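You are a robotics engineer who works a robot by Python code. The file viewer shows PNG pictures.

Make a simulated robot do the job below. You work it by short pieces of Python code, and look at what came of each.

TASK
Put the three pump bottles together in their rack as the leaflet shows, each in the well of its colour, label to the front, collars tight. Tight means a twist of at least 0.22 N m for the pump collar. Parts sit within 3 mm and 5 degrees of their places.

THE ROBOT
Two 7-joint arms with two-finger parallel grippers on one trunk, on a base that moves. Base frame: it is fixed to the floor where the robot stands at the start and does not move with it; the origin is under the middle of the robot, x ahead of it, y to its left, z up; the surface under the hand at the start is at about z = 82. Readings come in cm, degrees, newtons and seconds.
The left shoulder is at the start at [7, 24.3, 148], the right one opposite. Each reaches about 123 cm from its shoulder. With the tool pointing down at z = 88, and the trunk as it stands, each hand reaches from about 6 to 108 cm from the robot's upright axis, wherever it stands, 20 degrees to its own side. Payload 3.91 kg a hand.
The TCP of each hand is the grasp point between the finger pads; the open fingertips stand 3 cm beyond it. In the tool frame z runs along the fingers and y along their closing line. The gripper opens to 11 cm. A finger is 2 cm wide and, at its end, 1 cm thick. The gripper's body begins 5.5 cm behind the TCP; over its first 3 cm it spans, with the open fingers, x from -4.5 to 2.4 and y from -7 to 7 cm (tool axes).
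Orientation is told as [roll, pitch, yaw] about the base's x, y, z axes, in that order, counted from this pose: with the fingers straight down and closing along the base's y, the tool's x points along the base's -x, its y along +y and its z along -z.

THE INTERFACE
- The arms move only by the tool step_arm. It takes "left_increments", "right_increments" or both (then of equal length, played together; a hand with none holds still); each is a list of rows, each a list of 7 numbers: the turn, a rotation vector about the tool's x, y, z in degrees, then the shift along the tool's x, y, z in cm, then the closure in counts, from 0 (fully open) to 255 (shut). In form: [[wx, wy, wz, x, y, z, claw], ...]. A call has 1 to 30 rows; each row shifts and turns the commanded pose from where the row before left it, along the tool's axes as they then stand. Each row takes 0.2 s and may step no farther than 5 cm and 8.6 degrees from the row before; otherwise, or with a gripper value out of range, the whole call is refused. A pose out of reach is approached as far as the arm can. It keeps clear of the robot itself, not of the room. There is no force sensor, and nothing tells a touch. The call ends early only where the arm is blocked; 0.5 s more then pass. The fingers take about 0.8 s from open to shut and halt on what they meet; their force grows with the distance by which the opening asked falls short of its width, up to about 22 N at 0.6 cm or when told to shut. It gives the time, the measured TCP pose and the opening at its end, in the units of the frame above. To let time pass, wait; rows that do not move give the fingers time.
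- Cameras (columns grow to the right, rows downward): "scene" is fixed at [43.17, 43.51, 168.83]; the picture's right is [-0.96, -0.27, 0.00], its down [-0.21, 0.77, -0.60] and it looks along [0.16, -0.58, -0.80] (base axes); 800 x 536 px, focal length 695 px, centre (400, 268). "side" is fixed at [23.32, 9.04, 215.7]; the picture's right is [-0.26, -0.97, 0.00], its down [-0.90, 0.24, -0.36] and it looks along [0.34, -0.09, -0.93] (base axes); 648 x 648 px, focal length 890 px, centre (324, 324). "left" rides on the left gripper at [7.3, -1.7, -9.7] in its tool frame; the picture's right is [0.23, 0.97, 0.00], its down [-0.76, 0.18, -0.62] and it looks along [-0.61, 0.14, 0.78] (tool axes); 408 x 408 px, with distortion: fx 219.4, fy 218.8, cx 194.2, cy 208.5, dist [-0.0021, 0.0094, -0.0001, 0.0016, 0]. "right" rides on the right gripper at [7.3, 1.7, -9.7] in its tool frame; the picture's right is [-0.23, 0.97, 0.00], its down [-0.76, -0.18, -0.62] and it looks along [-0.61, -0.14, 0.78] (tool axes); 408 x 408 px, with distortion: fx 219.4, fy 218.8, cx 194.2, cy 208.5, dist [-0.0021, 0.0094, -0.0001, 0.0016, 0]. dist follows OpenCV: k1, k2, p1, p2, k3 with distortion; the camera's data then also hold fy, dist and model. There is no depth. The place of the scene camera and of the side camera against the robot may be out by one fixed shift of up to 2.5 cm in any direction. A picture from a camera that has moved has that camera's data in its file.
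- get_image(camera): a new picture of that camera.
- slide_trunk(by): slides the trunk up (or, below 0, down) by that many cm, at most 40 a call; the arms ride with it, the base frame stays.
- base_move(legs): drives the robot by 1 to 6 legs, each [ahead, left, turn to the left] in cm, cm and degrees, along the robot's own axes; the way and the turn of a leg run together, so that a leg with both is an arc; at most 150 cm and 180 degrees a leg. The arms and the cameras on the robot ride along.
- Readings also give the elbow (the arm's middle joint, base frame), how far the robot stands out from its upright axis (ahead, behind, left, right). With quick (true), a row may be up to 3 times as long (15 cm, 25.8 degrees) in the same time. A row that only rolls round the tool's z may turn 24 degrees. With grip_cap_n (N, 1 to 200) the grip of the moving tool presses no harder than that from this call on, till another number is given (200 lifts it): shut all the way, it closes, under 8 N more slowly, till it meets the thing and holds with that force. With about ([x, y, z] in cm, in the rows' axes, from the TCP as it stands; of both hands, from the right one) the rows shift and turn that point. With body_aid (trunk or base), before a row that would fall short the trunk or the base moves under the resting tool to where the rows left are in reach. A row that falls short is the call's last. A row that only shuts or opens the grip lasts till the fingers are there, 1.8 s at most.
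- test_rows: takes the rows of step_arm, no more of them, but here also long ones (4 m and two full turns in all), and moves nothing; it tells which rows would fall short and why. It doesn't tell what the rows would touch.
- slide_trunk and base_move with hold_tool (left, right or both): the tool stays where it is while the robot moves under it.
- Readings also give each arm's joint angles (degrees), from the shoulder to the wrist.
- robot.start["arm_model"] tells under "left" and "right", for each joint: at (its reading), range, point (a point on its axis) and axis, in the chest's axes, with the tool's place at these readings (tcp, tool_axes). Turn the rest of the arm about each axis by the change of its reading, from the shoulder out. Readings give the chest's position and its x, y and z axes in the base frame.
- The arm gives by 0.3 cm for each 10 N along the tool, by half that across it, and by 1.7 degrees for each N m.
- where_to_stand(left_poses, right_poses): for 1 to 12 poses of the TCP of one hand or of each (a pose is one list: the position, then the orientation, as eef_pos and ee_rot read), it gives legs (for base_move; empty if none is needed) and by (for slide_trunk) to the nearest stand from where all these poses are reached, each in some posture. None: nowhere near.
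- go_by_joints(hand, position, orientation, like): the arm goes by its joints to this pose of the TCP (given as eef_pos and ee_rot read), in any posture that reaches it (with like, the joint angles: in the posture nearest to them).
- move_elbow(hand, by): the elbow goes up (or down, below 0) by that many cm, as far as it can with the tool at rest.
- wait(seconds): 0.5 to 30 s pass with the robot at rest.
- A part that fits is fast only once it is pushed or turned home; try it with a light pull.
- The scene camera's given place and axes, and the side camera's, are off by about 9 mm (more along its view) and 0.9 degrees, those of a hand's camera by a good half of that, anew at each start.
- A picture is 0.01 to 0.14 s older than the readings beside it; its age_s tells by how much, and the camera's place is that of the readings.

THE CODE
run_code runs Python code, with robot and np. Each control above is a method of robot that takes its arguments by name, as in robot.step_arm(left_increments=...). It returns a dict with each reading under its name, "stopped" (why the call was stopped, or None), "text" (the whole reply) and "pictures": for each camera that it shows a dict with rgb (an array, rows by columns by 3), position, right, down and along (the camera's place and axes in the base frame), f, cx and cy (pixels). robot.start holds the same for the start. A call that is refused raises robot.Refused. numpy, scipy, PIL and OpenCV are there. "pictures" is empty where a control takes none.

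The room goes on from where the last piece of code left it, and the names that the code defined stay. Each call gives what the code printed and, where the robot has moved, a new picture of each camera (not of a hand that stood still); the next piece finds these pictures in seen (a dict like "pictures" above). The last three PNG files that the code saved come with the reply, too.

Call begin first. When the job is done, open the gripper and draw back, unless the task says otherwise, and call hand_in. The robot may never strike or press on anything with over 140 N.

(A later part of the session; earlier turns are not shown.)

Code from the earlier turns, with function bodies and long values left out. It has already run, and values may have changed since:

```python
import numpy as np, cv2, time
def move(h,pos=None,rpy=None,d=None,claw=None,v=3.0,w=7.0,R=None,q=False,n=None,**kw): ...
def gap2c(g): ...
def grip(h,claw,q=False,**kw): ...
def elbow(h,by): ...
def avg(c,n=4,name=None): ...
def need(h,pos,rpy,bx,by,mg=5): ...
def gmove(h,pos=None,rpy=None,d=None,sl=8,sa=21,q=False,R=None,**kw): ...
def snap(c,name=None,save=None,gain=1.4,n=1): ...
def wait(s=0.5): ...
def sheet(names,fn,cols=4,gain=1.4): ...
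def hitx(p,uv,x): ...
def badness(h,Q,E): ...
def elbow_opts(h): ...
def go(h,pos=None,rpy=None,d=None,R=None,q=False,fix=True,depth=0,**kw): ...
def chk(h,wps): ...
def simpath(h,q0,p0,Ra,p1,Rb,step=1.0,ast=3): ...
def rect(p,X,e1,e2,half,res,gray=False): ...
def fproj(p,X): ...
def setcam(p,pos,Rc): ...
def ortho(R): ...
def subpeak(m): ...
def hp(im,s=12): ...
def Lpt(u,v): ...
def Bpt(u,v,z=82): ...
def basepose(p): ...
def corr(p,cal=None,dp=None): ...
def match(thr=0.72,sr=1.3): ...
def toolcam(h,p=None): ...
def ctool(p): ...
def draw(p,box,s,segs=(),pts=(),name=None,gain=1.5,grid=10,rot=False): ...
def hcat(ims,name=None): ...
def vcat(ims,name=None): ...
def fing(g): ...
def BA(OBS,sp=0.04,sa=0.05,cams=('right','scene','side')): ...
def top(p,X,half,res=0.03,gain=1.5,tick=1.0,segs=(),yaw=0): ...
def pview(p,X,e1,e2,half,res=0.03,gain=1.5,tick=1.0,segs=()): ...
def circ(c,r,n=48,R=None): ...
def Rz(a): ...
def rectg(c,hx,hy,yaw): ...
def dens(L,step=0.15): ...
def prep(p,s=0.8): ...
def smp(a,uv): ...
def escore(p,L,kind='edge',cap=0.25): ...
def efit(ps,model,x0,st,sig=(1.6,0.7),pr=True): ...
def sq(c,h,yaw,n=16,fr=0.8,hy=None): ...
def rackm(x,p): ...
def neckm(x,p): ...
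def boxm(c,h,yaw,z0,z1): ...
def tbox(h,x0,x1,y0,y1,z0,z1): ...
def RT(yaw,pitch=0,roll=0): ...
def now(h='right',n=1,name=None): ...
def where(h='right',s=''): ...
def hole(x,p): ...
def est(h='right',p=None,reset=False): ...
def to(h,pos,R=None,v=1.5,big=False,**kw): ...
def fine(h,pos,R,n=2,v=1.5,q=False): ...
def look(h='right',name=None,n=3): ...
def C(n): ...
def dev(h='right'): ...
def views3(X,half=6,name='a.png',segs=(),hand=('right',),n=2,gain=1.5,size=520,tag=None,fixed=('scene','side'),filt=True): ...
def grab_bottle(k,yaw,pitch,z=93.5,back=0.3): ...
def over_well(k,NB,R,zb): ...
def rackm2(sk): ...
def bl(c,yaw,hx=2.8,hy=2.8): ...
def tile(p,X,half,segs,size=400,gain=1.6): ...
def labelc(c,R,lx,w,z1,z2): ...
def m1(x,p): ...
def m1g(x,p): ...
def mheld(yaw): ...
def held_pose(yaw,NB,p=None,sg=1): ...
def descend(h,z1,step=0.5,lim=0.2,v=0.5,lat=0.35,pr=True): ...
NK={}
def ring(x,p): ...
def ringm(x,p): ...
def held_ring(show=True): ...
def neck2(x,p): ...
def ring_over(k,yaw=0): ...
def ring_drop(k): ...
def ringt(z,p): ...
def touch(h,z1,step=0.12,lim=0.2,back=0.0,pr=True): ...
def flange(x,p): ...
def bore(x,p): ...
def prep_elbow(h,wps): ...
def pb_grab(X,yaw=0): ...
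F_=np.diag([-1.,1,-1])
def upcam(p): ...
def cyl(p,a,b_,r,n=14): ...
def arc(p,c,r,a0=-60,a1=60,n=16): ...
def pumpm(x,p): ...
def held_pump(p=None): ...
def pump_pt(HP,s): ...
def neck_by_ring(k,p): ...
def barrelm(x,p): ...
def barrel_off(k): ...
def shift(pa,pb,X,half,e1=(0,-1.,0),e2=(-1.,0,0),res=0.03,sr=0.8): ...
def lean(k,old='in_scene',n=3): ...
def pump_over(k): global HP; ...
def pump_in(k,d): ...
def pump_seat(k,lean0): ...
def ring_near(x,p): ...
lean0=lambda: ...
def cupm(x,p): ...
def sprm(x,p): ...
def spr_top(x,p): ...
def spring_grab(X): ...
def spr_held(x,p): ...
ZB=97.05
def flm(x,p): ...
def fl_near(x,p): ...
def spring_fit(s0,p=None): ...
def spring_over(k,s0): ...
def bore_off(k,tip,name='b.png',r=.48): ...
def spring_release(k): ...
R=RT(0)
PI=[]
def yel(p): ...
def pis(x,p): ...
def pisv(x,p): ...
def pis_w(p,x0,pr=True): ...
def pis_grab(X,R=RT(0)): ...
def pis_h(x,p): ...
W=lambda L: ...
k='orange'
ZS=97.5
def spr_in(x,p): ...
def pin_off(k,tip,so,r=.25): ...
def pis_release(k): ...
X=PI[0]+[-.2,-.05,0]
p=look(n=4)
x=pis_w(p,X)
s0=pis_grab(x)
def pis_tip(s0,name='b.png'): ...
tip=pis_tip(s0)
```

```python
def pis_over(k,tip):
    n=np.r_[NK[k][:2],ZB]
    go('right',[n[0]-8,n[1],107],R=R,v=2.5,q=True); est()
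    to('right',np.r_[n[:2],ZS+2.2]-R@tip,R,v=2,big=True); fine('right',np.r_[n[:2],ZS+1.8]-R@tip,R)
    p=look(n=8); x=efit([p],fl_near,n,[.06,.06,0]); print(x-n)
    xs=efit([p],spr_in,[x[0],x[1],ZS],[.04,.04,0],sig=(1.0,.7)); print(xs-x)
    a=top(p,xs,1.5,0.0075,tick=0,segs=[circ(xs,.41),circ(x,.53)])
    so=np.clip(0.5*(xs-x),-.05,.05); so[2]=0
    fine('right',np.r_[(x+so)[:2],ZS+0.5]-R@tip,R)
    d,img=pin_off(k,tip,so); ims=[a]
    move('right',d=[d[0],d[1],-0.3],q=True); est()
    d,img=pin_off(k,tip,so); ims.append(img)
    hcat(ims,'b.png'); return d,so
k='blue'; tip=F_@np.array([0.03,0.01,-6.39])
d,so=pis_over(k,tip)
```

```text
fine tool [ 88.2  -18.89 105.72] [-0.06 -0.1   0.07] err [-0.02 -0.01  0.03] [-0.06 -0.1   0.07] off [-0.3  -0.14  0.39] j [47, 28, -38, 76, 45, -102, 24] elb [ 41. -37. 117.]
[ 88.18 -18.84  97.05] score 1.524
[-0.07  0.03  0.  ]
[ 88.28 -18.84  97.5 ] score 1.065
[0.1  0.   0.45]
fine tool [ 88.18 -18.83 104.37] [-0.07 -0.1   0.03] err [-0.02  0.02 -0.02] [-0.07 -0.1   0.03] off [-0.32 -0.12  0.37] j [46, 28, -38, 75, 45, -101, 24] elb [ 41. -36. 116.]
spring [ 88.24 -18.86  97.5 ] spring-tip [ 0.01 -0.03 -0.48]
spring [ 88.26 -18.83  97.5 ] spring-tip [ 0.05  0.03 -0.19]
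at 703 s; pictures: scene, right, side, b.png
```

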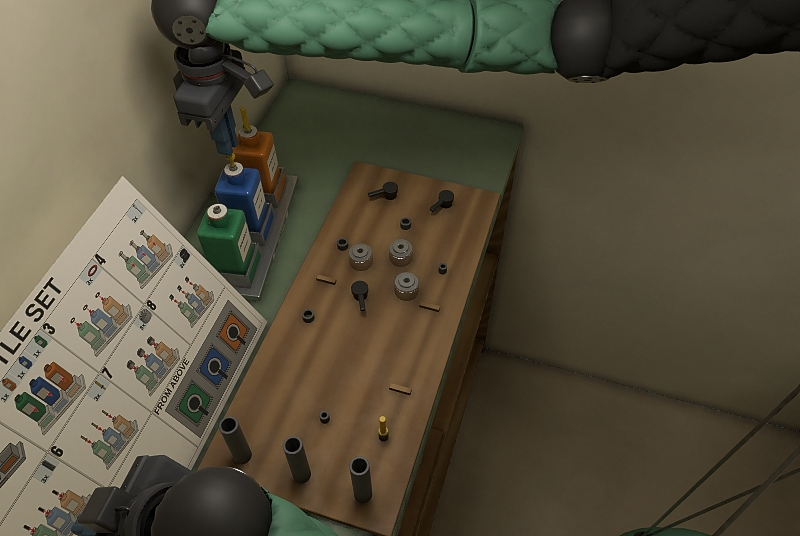

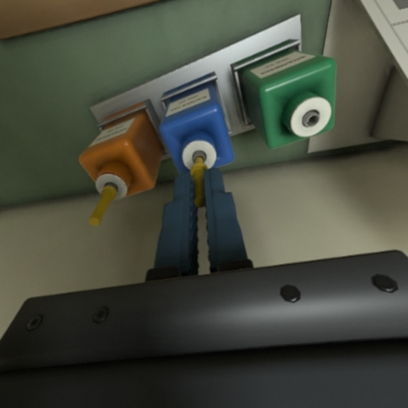

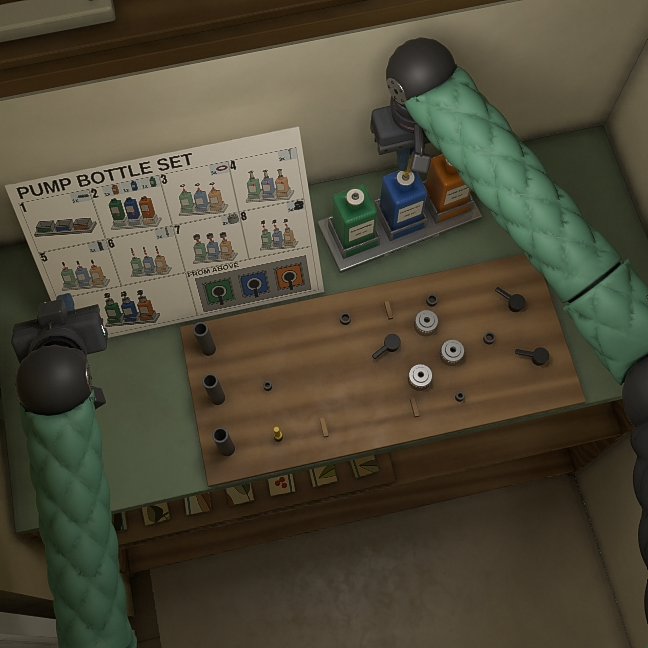

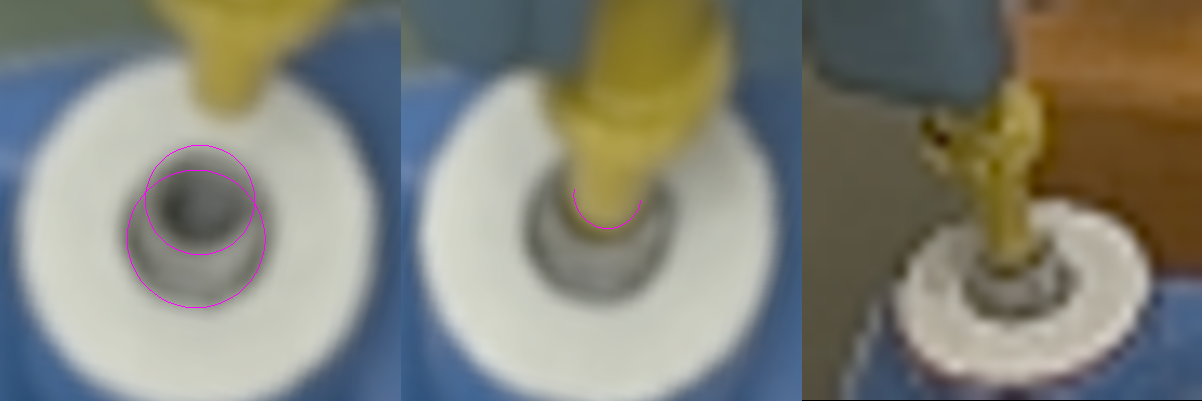

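```python
def pis_down(k,tip,so,d):
    move('right',d=[.6*d[0],.6*d[1],-0.15],q=True); est()
    z=touch('right',103.2,step=0.15,lim=0.22)
    d,img=pin_off(k,tip,so); ims=[img]
    if z is None:
        z=touch('right',102.55,step=0.15,lim=0.22)
        d,img=pin_off(k,tip,so); ims.append(img)
    hcat(ims,'b.png'); return z,d
z,d=pis_down(k,tip,so,d)
u=upcam(snap('right',n=5)); hcat([tile(u,[0,0,-3.6],3.6,[],size=500)],'c.png')
```

```text
no stall [103.6  103.54 103.54 103.34 103.19]
spring [ 88.19 -18.83  97.5 ] spring-tip [-0.14  0.05  0.71]
  no stall [102.99 102.88 102.69 102.54 102.39]
spring [ 88.24 -18.85  97.5 ] spring-tip [-0.1   0.01  1.48]
at 709 s; pictures: scene, right, side, b.png, c.png
```

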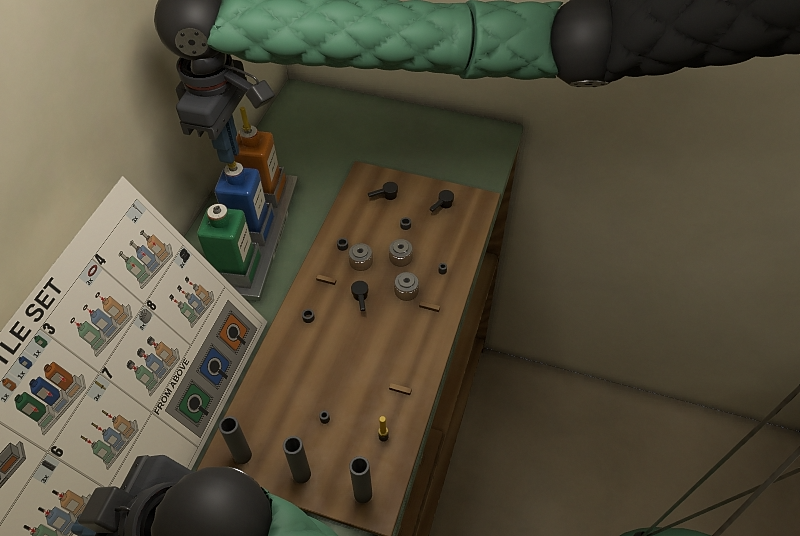

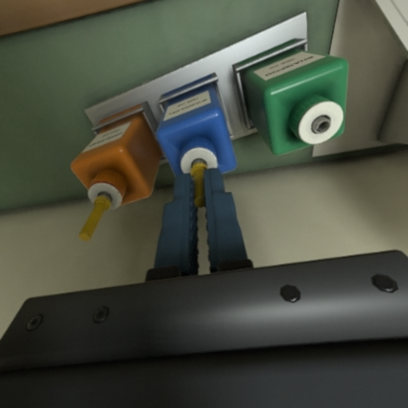

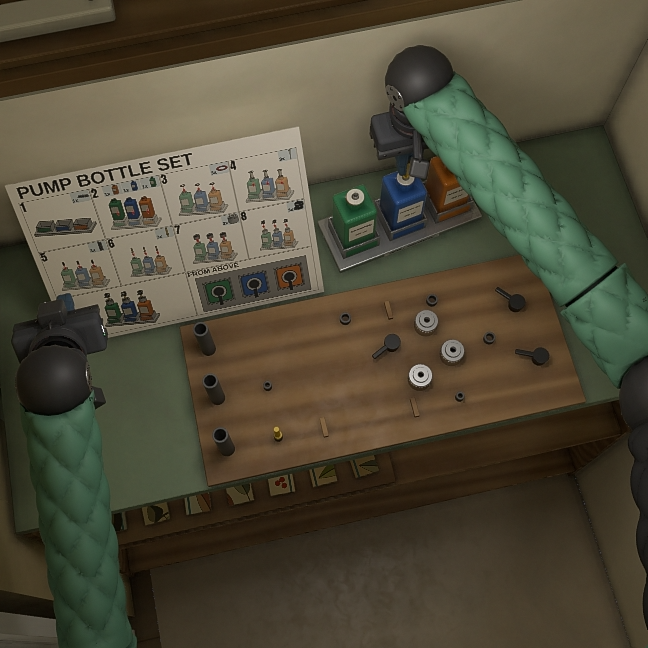

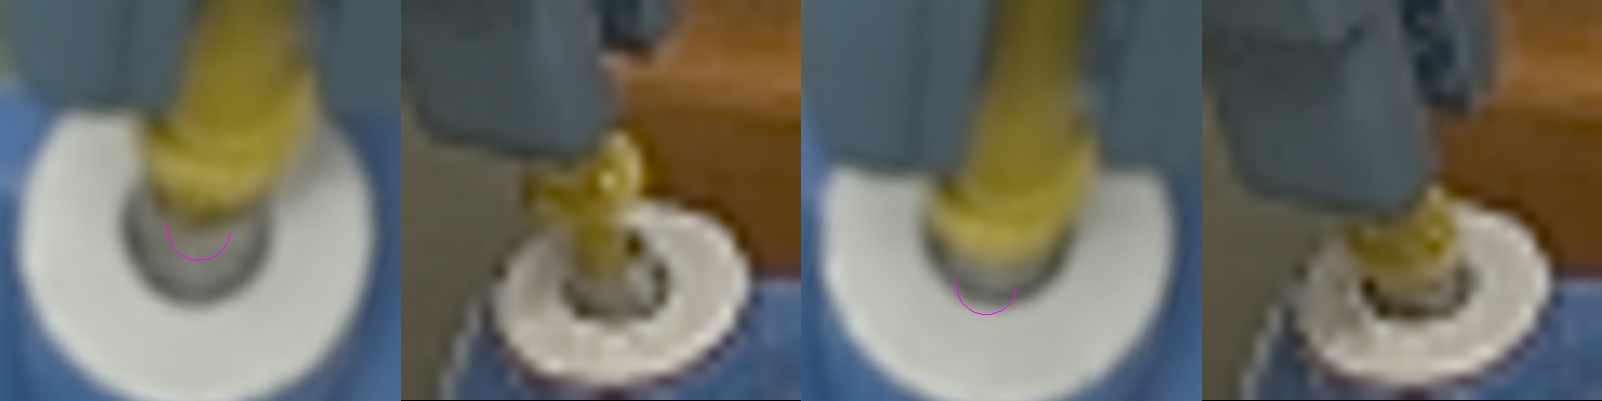

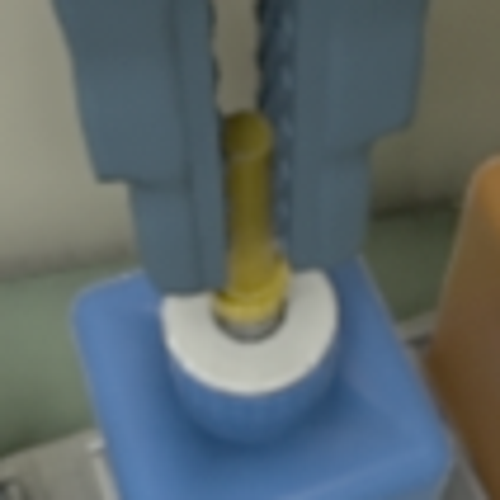

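```python
move('right',d=[-0.06,0,0.05],v=.5,q=True)
pis_release(k)
X=PI[1]+[-.1,.1,0]
go('right',[70,-10,98],[0,0,0],v=3,q=True)
go('right',[62,5,93.5],[0,0,0],v=3,q=True)
go('right',[X[0],X[1],92.0],[0,0,0],v=2); est(); p=look(n=4); x=pis_w(p,X)
hcat([tile(p,x-[0,0,2.6],3.6,[L for L,_ in pisv(np.r_[x,84.62,.38,.66,0,0],p)],size=500)],'b.png')
```

```text
t=719.0 right pos [56.76  9.6  92.48] rot [ 0.3 -0.3  0.3] gap 2.56 | err [-0.32 -0.09  0.48] [ 0.3 -0.3  0.3] | j [26, 22, -53, 107, 34, -104, 57] elb [28, -31, 103]
[57.03  9.76 88.42 84.62  0.38  0.66  0.    0.  ] score 2.599
at 719 s; pictures: scene, right, side, a.png, b.png
```

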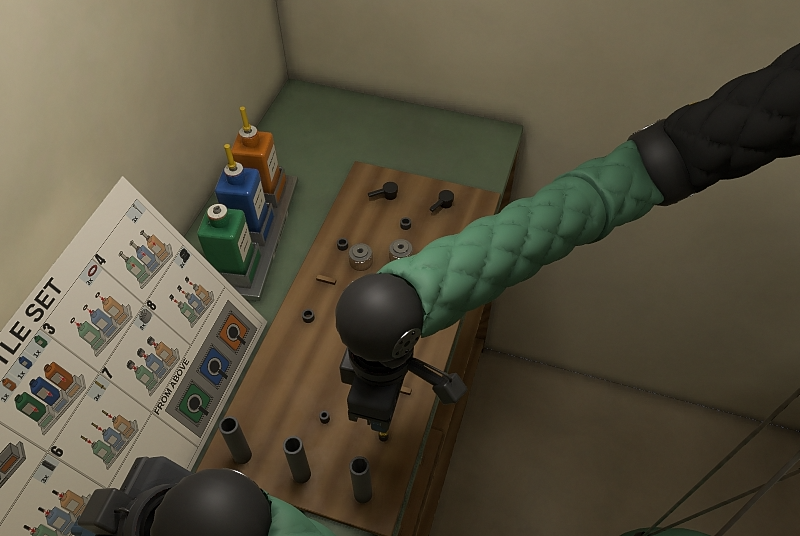

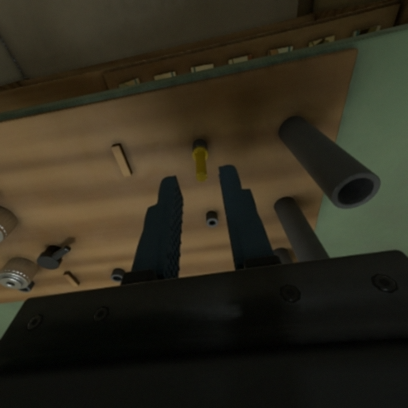

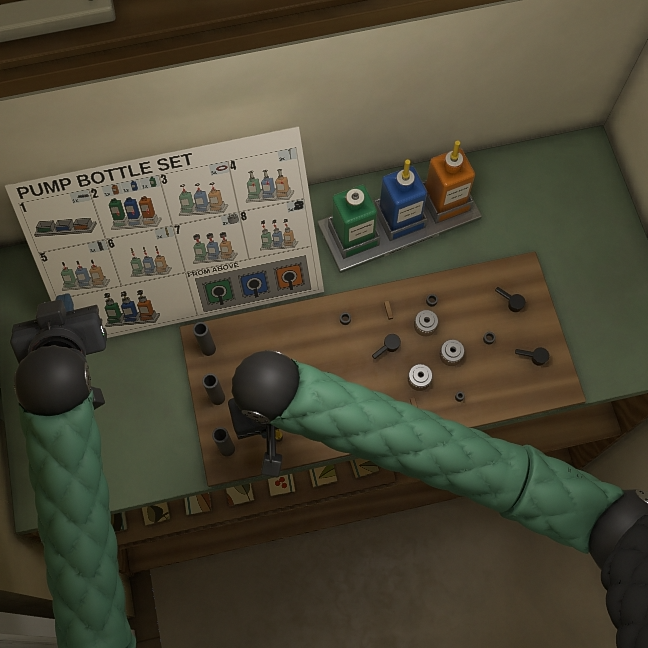

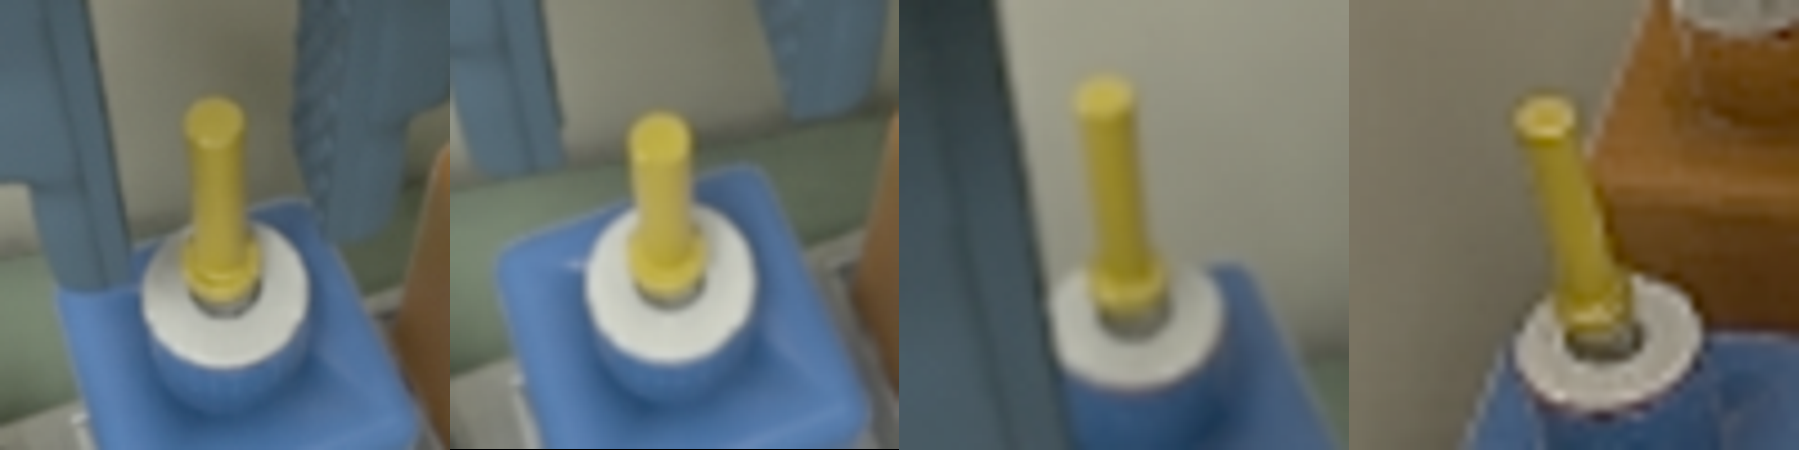

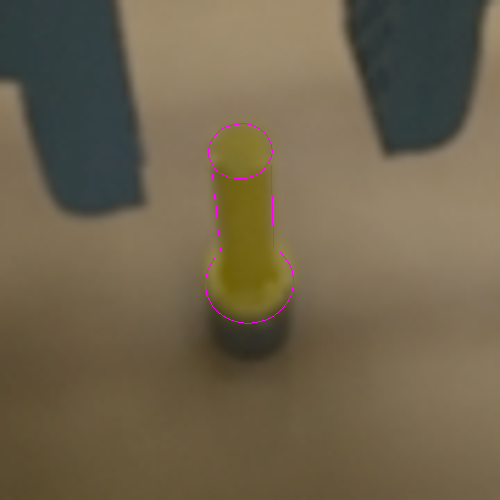

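```python
s0=pis_grab(x)
go('right',[66,-4,97],R=R,v=2.5,q=True)
go('right',[72,-12,102],R=R,v=2.5); est()
tip=pis_tip(s0); print(F_@tip)
```

```text
fine tool [56.99  9.76 92.19] [-0.11 -0.07 -0.19] err [-0.03  0.01 -0.01] [-0.11 -0.07 -0.19] off [-0.31 -0.08  0.5 ] j [26, 22, -53, 107, 34, -104, 57] elb [ 27. -30. 102.]
[57.1   9.85 88.42 84.62  0.38  0.66  0.    0.  ] score 2.646
fine tool [57.13  9.8  89.37] [0.11 0.07 0.08] err [ 0.04 -0.05 -0.03] [0.11 0.07 0.08] off [-0.23 -0.14  0.37] j [25, 21, -53, 104, 33, -101, 56] elb [ 27. -30. 102.]
[57.01  9.77 88.42 84.62  0.38  0.66  0.    0.  ] score 2.769
fine tool [57.07  9.79 89.38] [0.13 0.07 0.11] err [ 0.03 -0.   -0.02] [0.13 0.07 0.11] off [-0.19 -0.14  0.35] j [25, 21, -53, 104, 33, -101, 56] elb [ 27. -30. 102.]
[57.    9.83 88.42 84.62  0.38  0.66  0.    0.  ] score 2.834
top in tool frame before [-0.07  0.04 -0.96]
t=723.3 right pos [57.07  9.8  89.47] rot [-0.1  0.   0.1] gap 0.67 | err [-0.2  -0.13  0.44] [ 0.2 -0.1  0.2] | j [25, 21, -53, 104, 33, -101, 56] elb [27, -30, 102]
gap 0.67 (array([-0.04,  0.06,  0.09]), array([-0.27, -0.21, -0.07]))
(array([ 0.01, -0.08,  0.08]), array([-0.11,  0.  ,  0.01]))
t=730.3 right pos [ 71.96 -12.13 102.39] rot [0.1 0.  0.2] gap 0.67 | err [-0.04 -0.13  0.39] [0.1 0.  0.2] | j [35, 34, -40, 100, 48, -105, 40] elb [32, -42, 112]
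[-0.07  0.   -0.96 -0.02  0.03  5.37  0.24] score 1.766
[-0.02  0.03 -6.33]
at 730 s; pictures: scene, right, side, a.png, b.png
```

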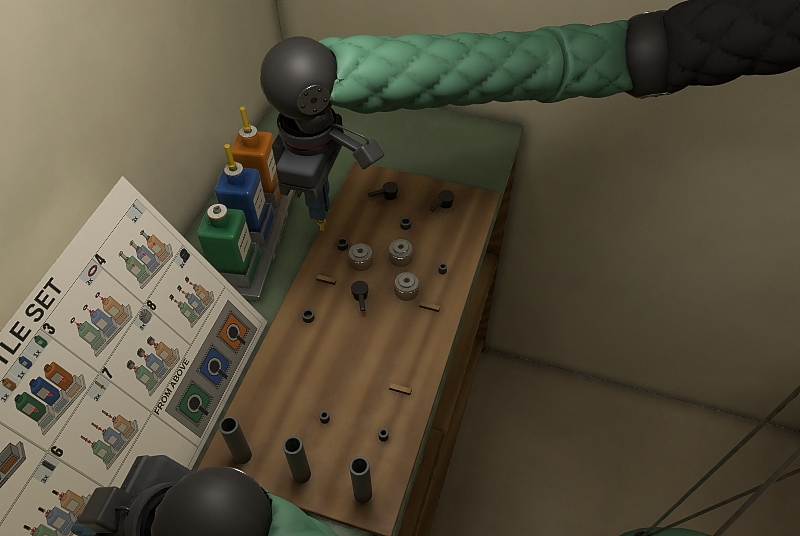

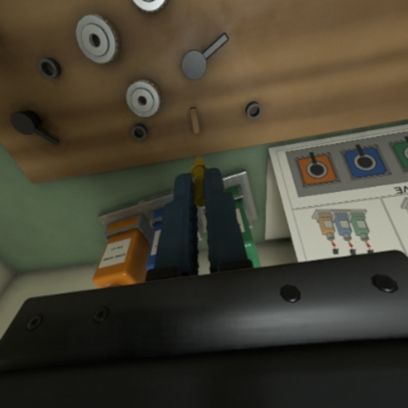

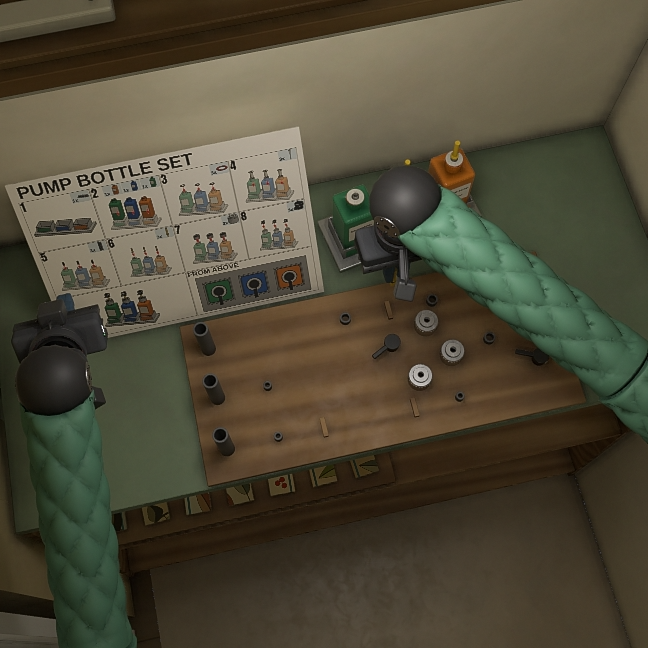

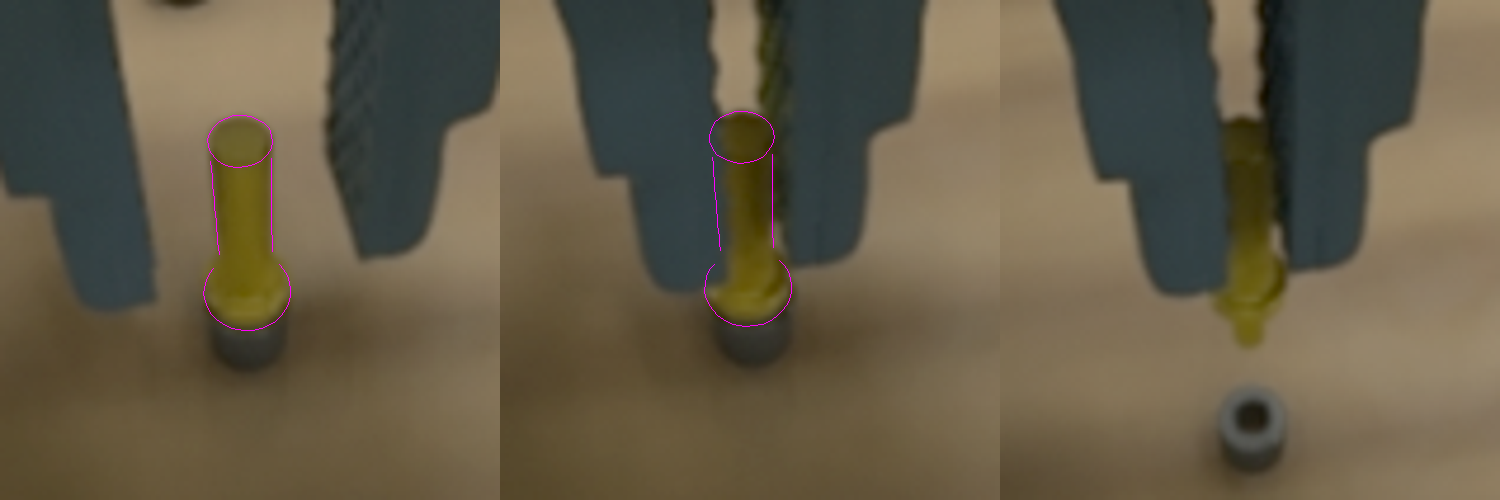

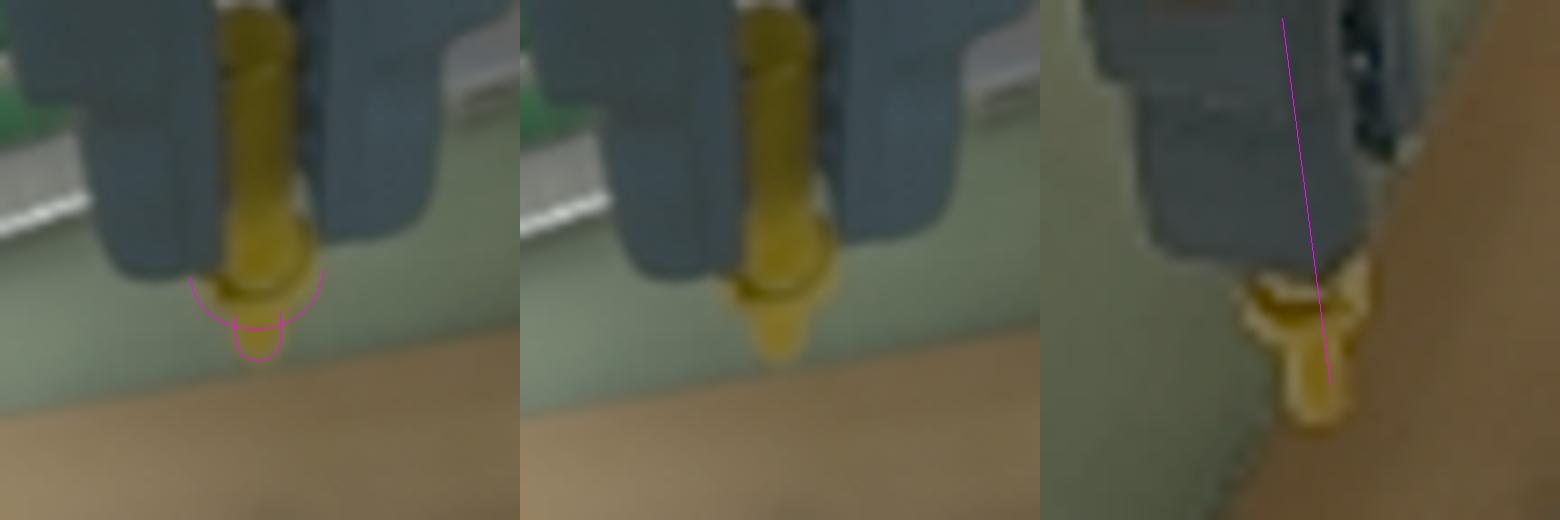

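```python
k='green'; tip=F_@np.array([0.0,0.02,-6.35])
d,so=pis_over(k,tip)
```

```text
fine tool [ 86.99 -10.48 105.64] [-0.16  0.19 -0.24] err [-0.02  0.01 -0.01] [-0.16  0.19 -0.24] off [-0.1  -0.09  0.34] j [50, 26, -45, 78, 49, -102, 33] elb [ 43. -35. 118.]
[ 86.98 -10.45  97.05] score 1.597
[-0.03  0.02  0.  ]
[ 87.08 -10.53  97.5 ] score 1.197
[ 0.1  -0.08  0.45]
fine tool [ 87.01 -10.53 104.39] [-0.01 -0.06 -0.29] err [-0.02 -0.02  0.04] [-0.01 -0.06 -0.29] off [-0.12 -0.05  0.3 ] j [49, 26, -46, 77, 49, -100, 33] elb [ 43. -35. 118.]
spring [ 87.01 -10.46  97.5 ] spring-tip [-0.02  0.05 -0.54]
spring [ 87.06 -10.52  97.5 ] spring-tip [ 0.04 -0.07 -0.25]
at 736 s; pictures: scene, right, side, b.png
```

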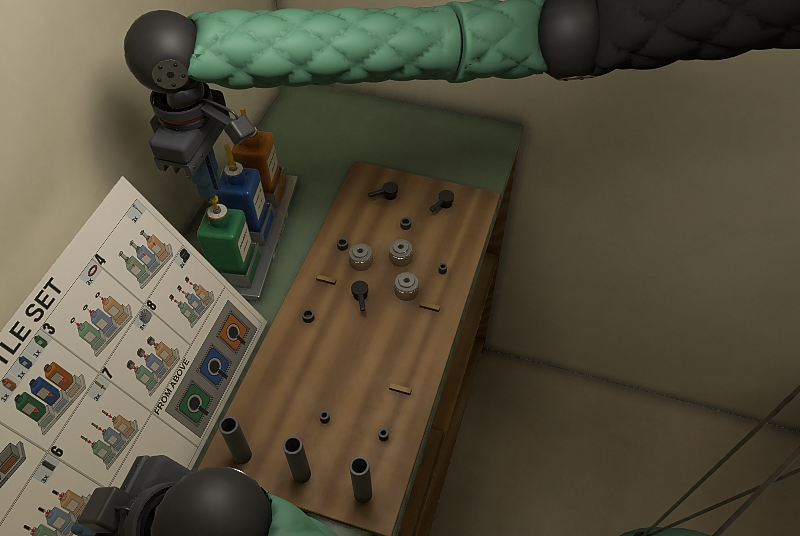

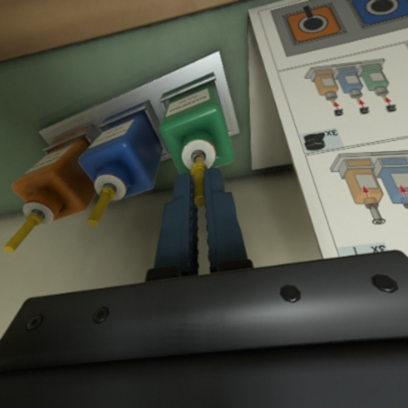

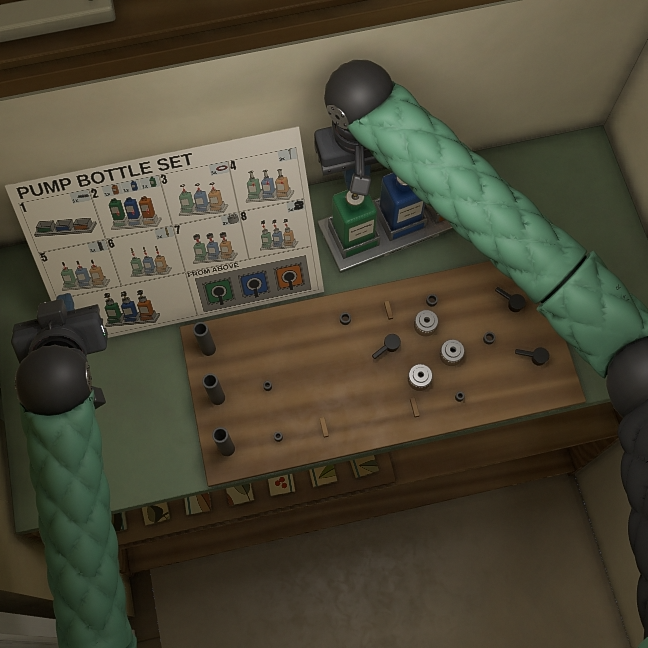

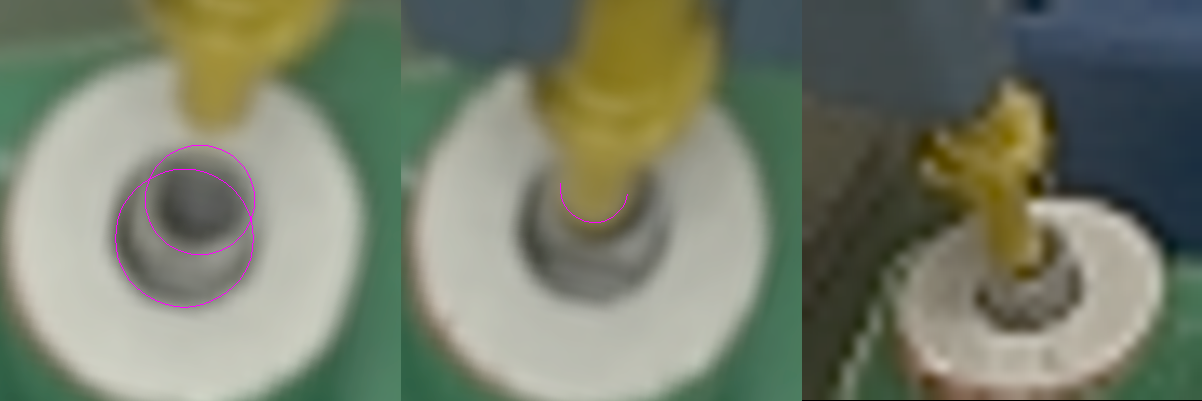

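```python
z,d=pis_down(k,tip,so,np.array([0.0,-0.07,0]))
u=upcam(snap('right',n=5)); hcat([tile(u,[0,0,-3.6],3.6,[],size=500)],'c.png')
```

```text
no stall [103.83 103.67 103.54 103.34 103.26 103.07]
spring [ 87.09 -10.49  97.5 ] spring-tip [0.14 0.06 0.77]
  no stall [102.92 102.76 102.71 102.56]
spring [ 87.   -10.53  97.5 ] spring-tip [0.02 0.04 1.34]
at 742 s; pictures: scene, right, side, b.png, c.png
```

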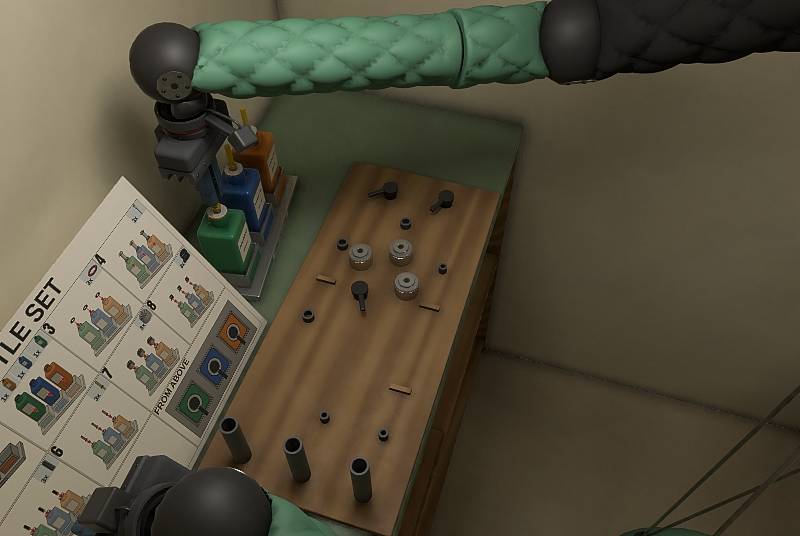

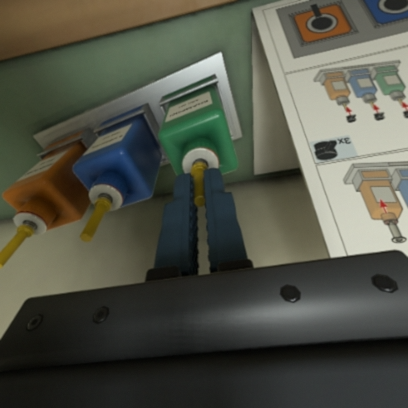

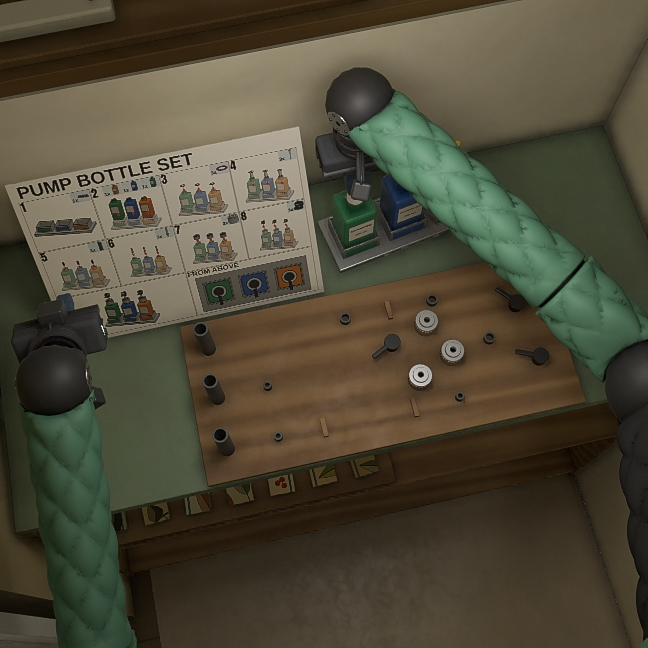

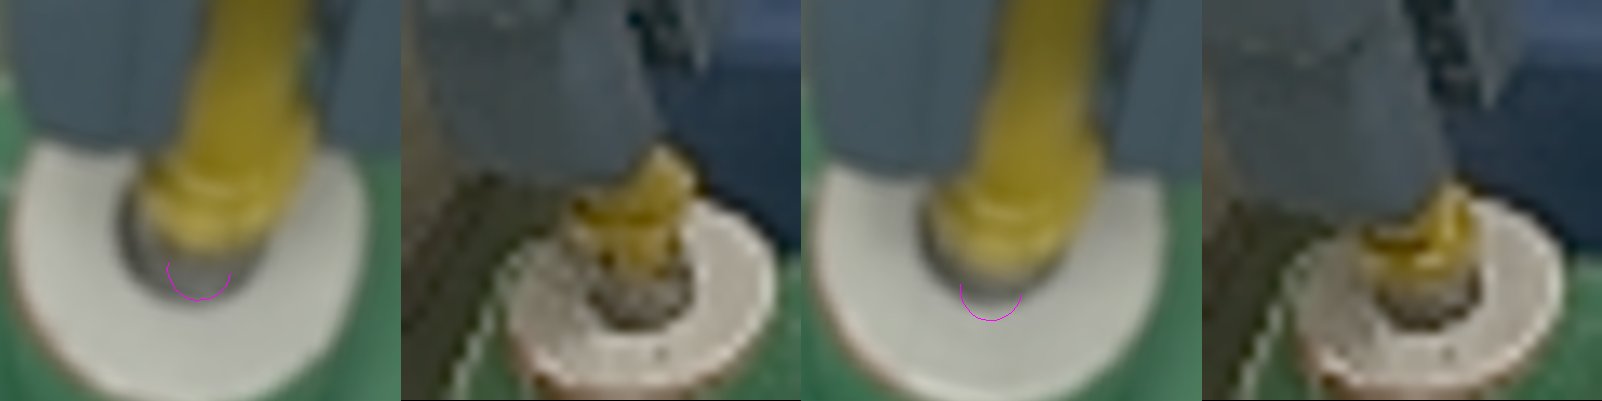

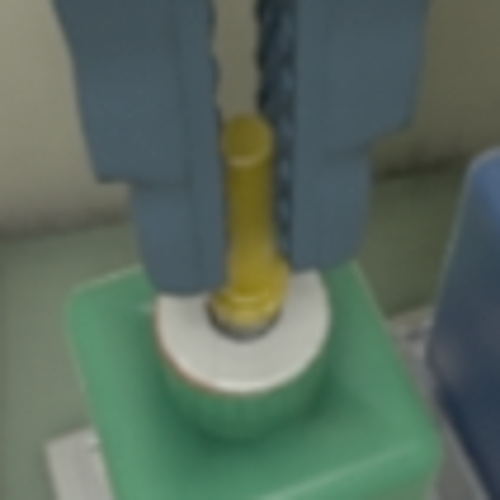

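```python
move('right',d=[0,0.04,0],v=.5,q=True)
pis_release(k)
grip('right',gap2c(5.0),q=True)
go('right',[80,-19,105],[0,-12,0],v=2.5,q=True); est(); look('right','st_a',n=6)
go('right',[70,-17,95],[0,0,0],v=2.5); est(); look('right','h_col3',n=6)
ps=C(snap('scene','sc_q',n=6))
hcat([tile(C(n_),[64,-17.5,85],7,[],size=600) for n_ in('h_col3','h_col2','pi2e')],'b.png')
```

```text
t=750.8 right pos [ 69.89 -17.12  95.41] rot [ 0.3 -0.1  0.2] gap 4.97 | err [-0.11 -0.12  0.41] [ 0.3 -0.1  0.2] | j [28, 36, -38, 98, 45, -98, 35] elb [27, -44, 110]
at 751 s; pictures: scene, right, side, a.png, b.png
```

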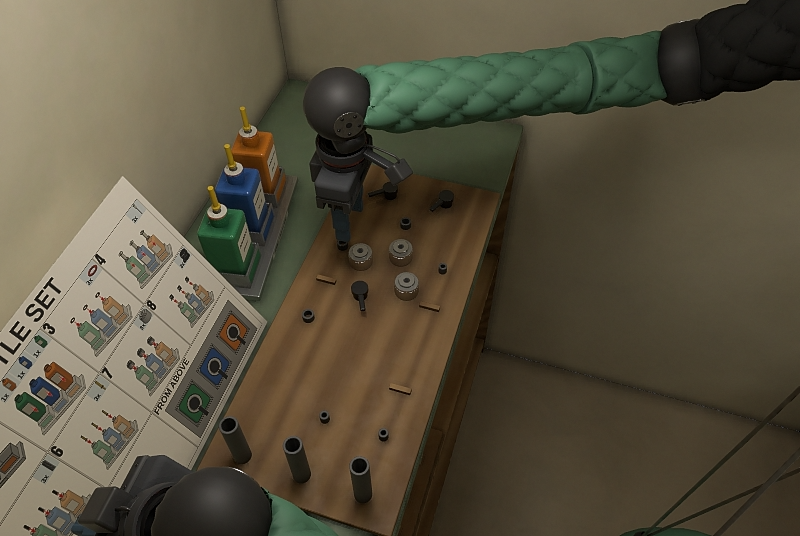

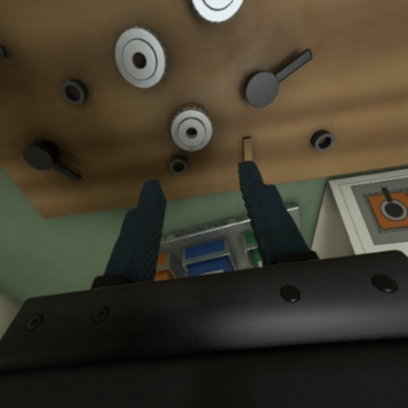

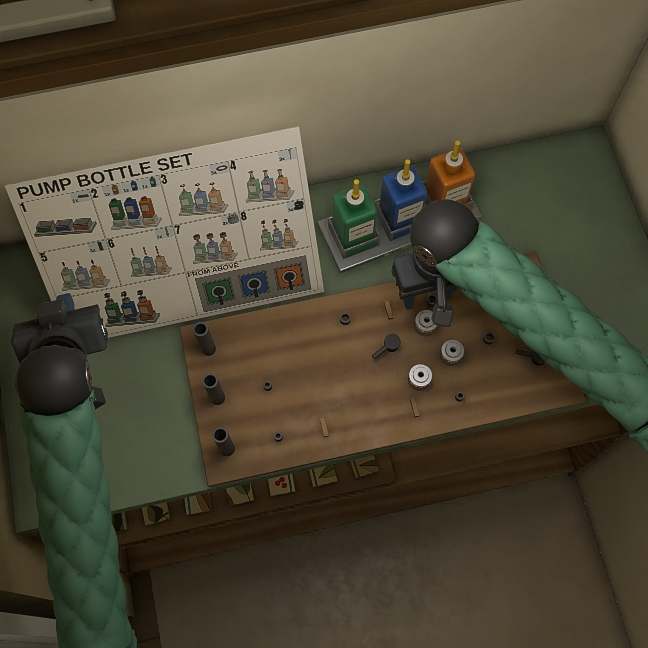

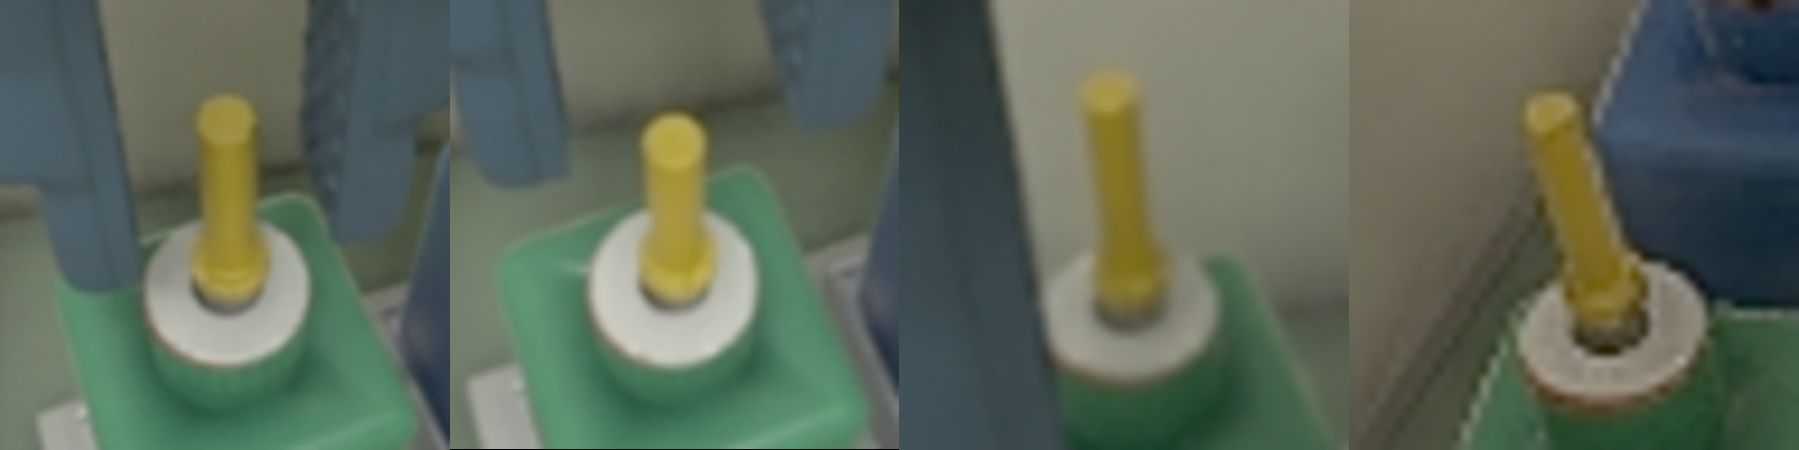

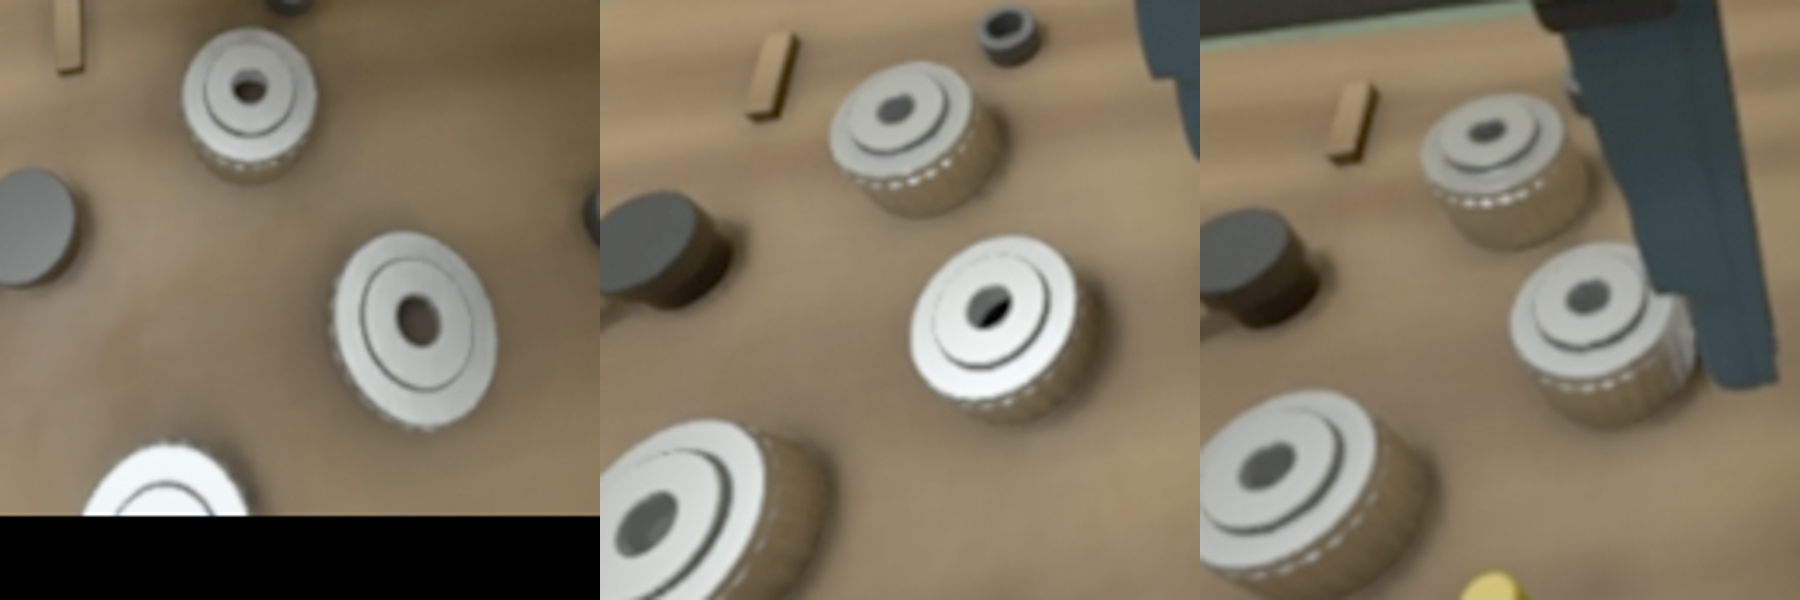

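```python
def colm(x,p):
    c=np.array([x[0],x[1],0.]); zt,rh,rb,zs,rs,ro=x[2:8]
    return [(circ(c+[0,0,zt],rh,20),'edge'),(arc(p,c+[0,0,zt],rb,-100,100,24),'edge'),(arc(p,c+[0,0,zs],rs,-180,180,40),'edge'),(arc(p,c+[0,0,83.1],ro,-60,60,16),'edge')]
PV=[C(n_) for n_ in('h_col3','h_col2','h_col1','pi2c','pi2e')]
CO=[]
for c0,idx in [((67.6,-18.9),[0,1,2,4]),((62.7,-20),[0,1,2,3]),((60.2,-13.8),[1,2,3,4])]:
    P_=[PV[i] for i in idx]
    x=np.array([*c0,85.8,.45,1.15,85.45,1.7,1.8])
    x=efit(P_,colm,x,[.15,.15,0,0,0,0,0,0],sig=(3,1.6),pr=False)
    x=efit(P_,colm,x,[.05,.05,.08,.02,.03,.08,.03,.03],sig=(1.2,.7))
    CO.append(x)
vcat([hcat([tile(PV[i],[*x[:2],84.8],2.7,[L for L,_ in colm(x,PV[i])],size=380) for i in idx]) for x,idx in zip(CO,[[0,1,2,4],[0,1,2,3],[1,2,3,4]])],'a.png')
```

```text
[ 68.22 -17.64  85.59   0.42   1.33  86.08   1.7    1.4 ] score 1.594
[ 62.98 -19.84  85.72   0.46   1.12  85.44   1.78   2.1 ] score 2.366
[ 60.34 -13.8   85.79   0.47   1.14  85.47   1.77   2.1 ] score 2.058
at 751 s; pictures: a.png
```

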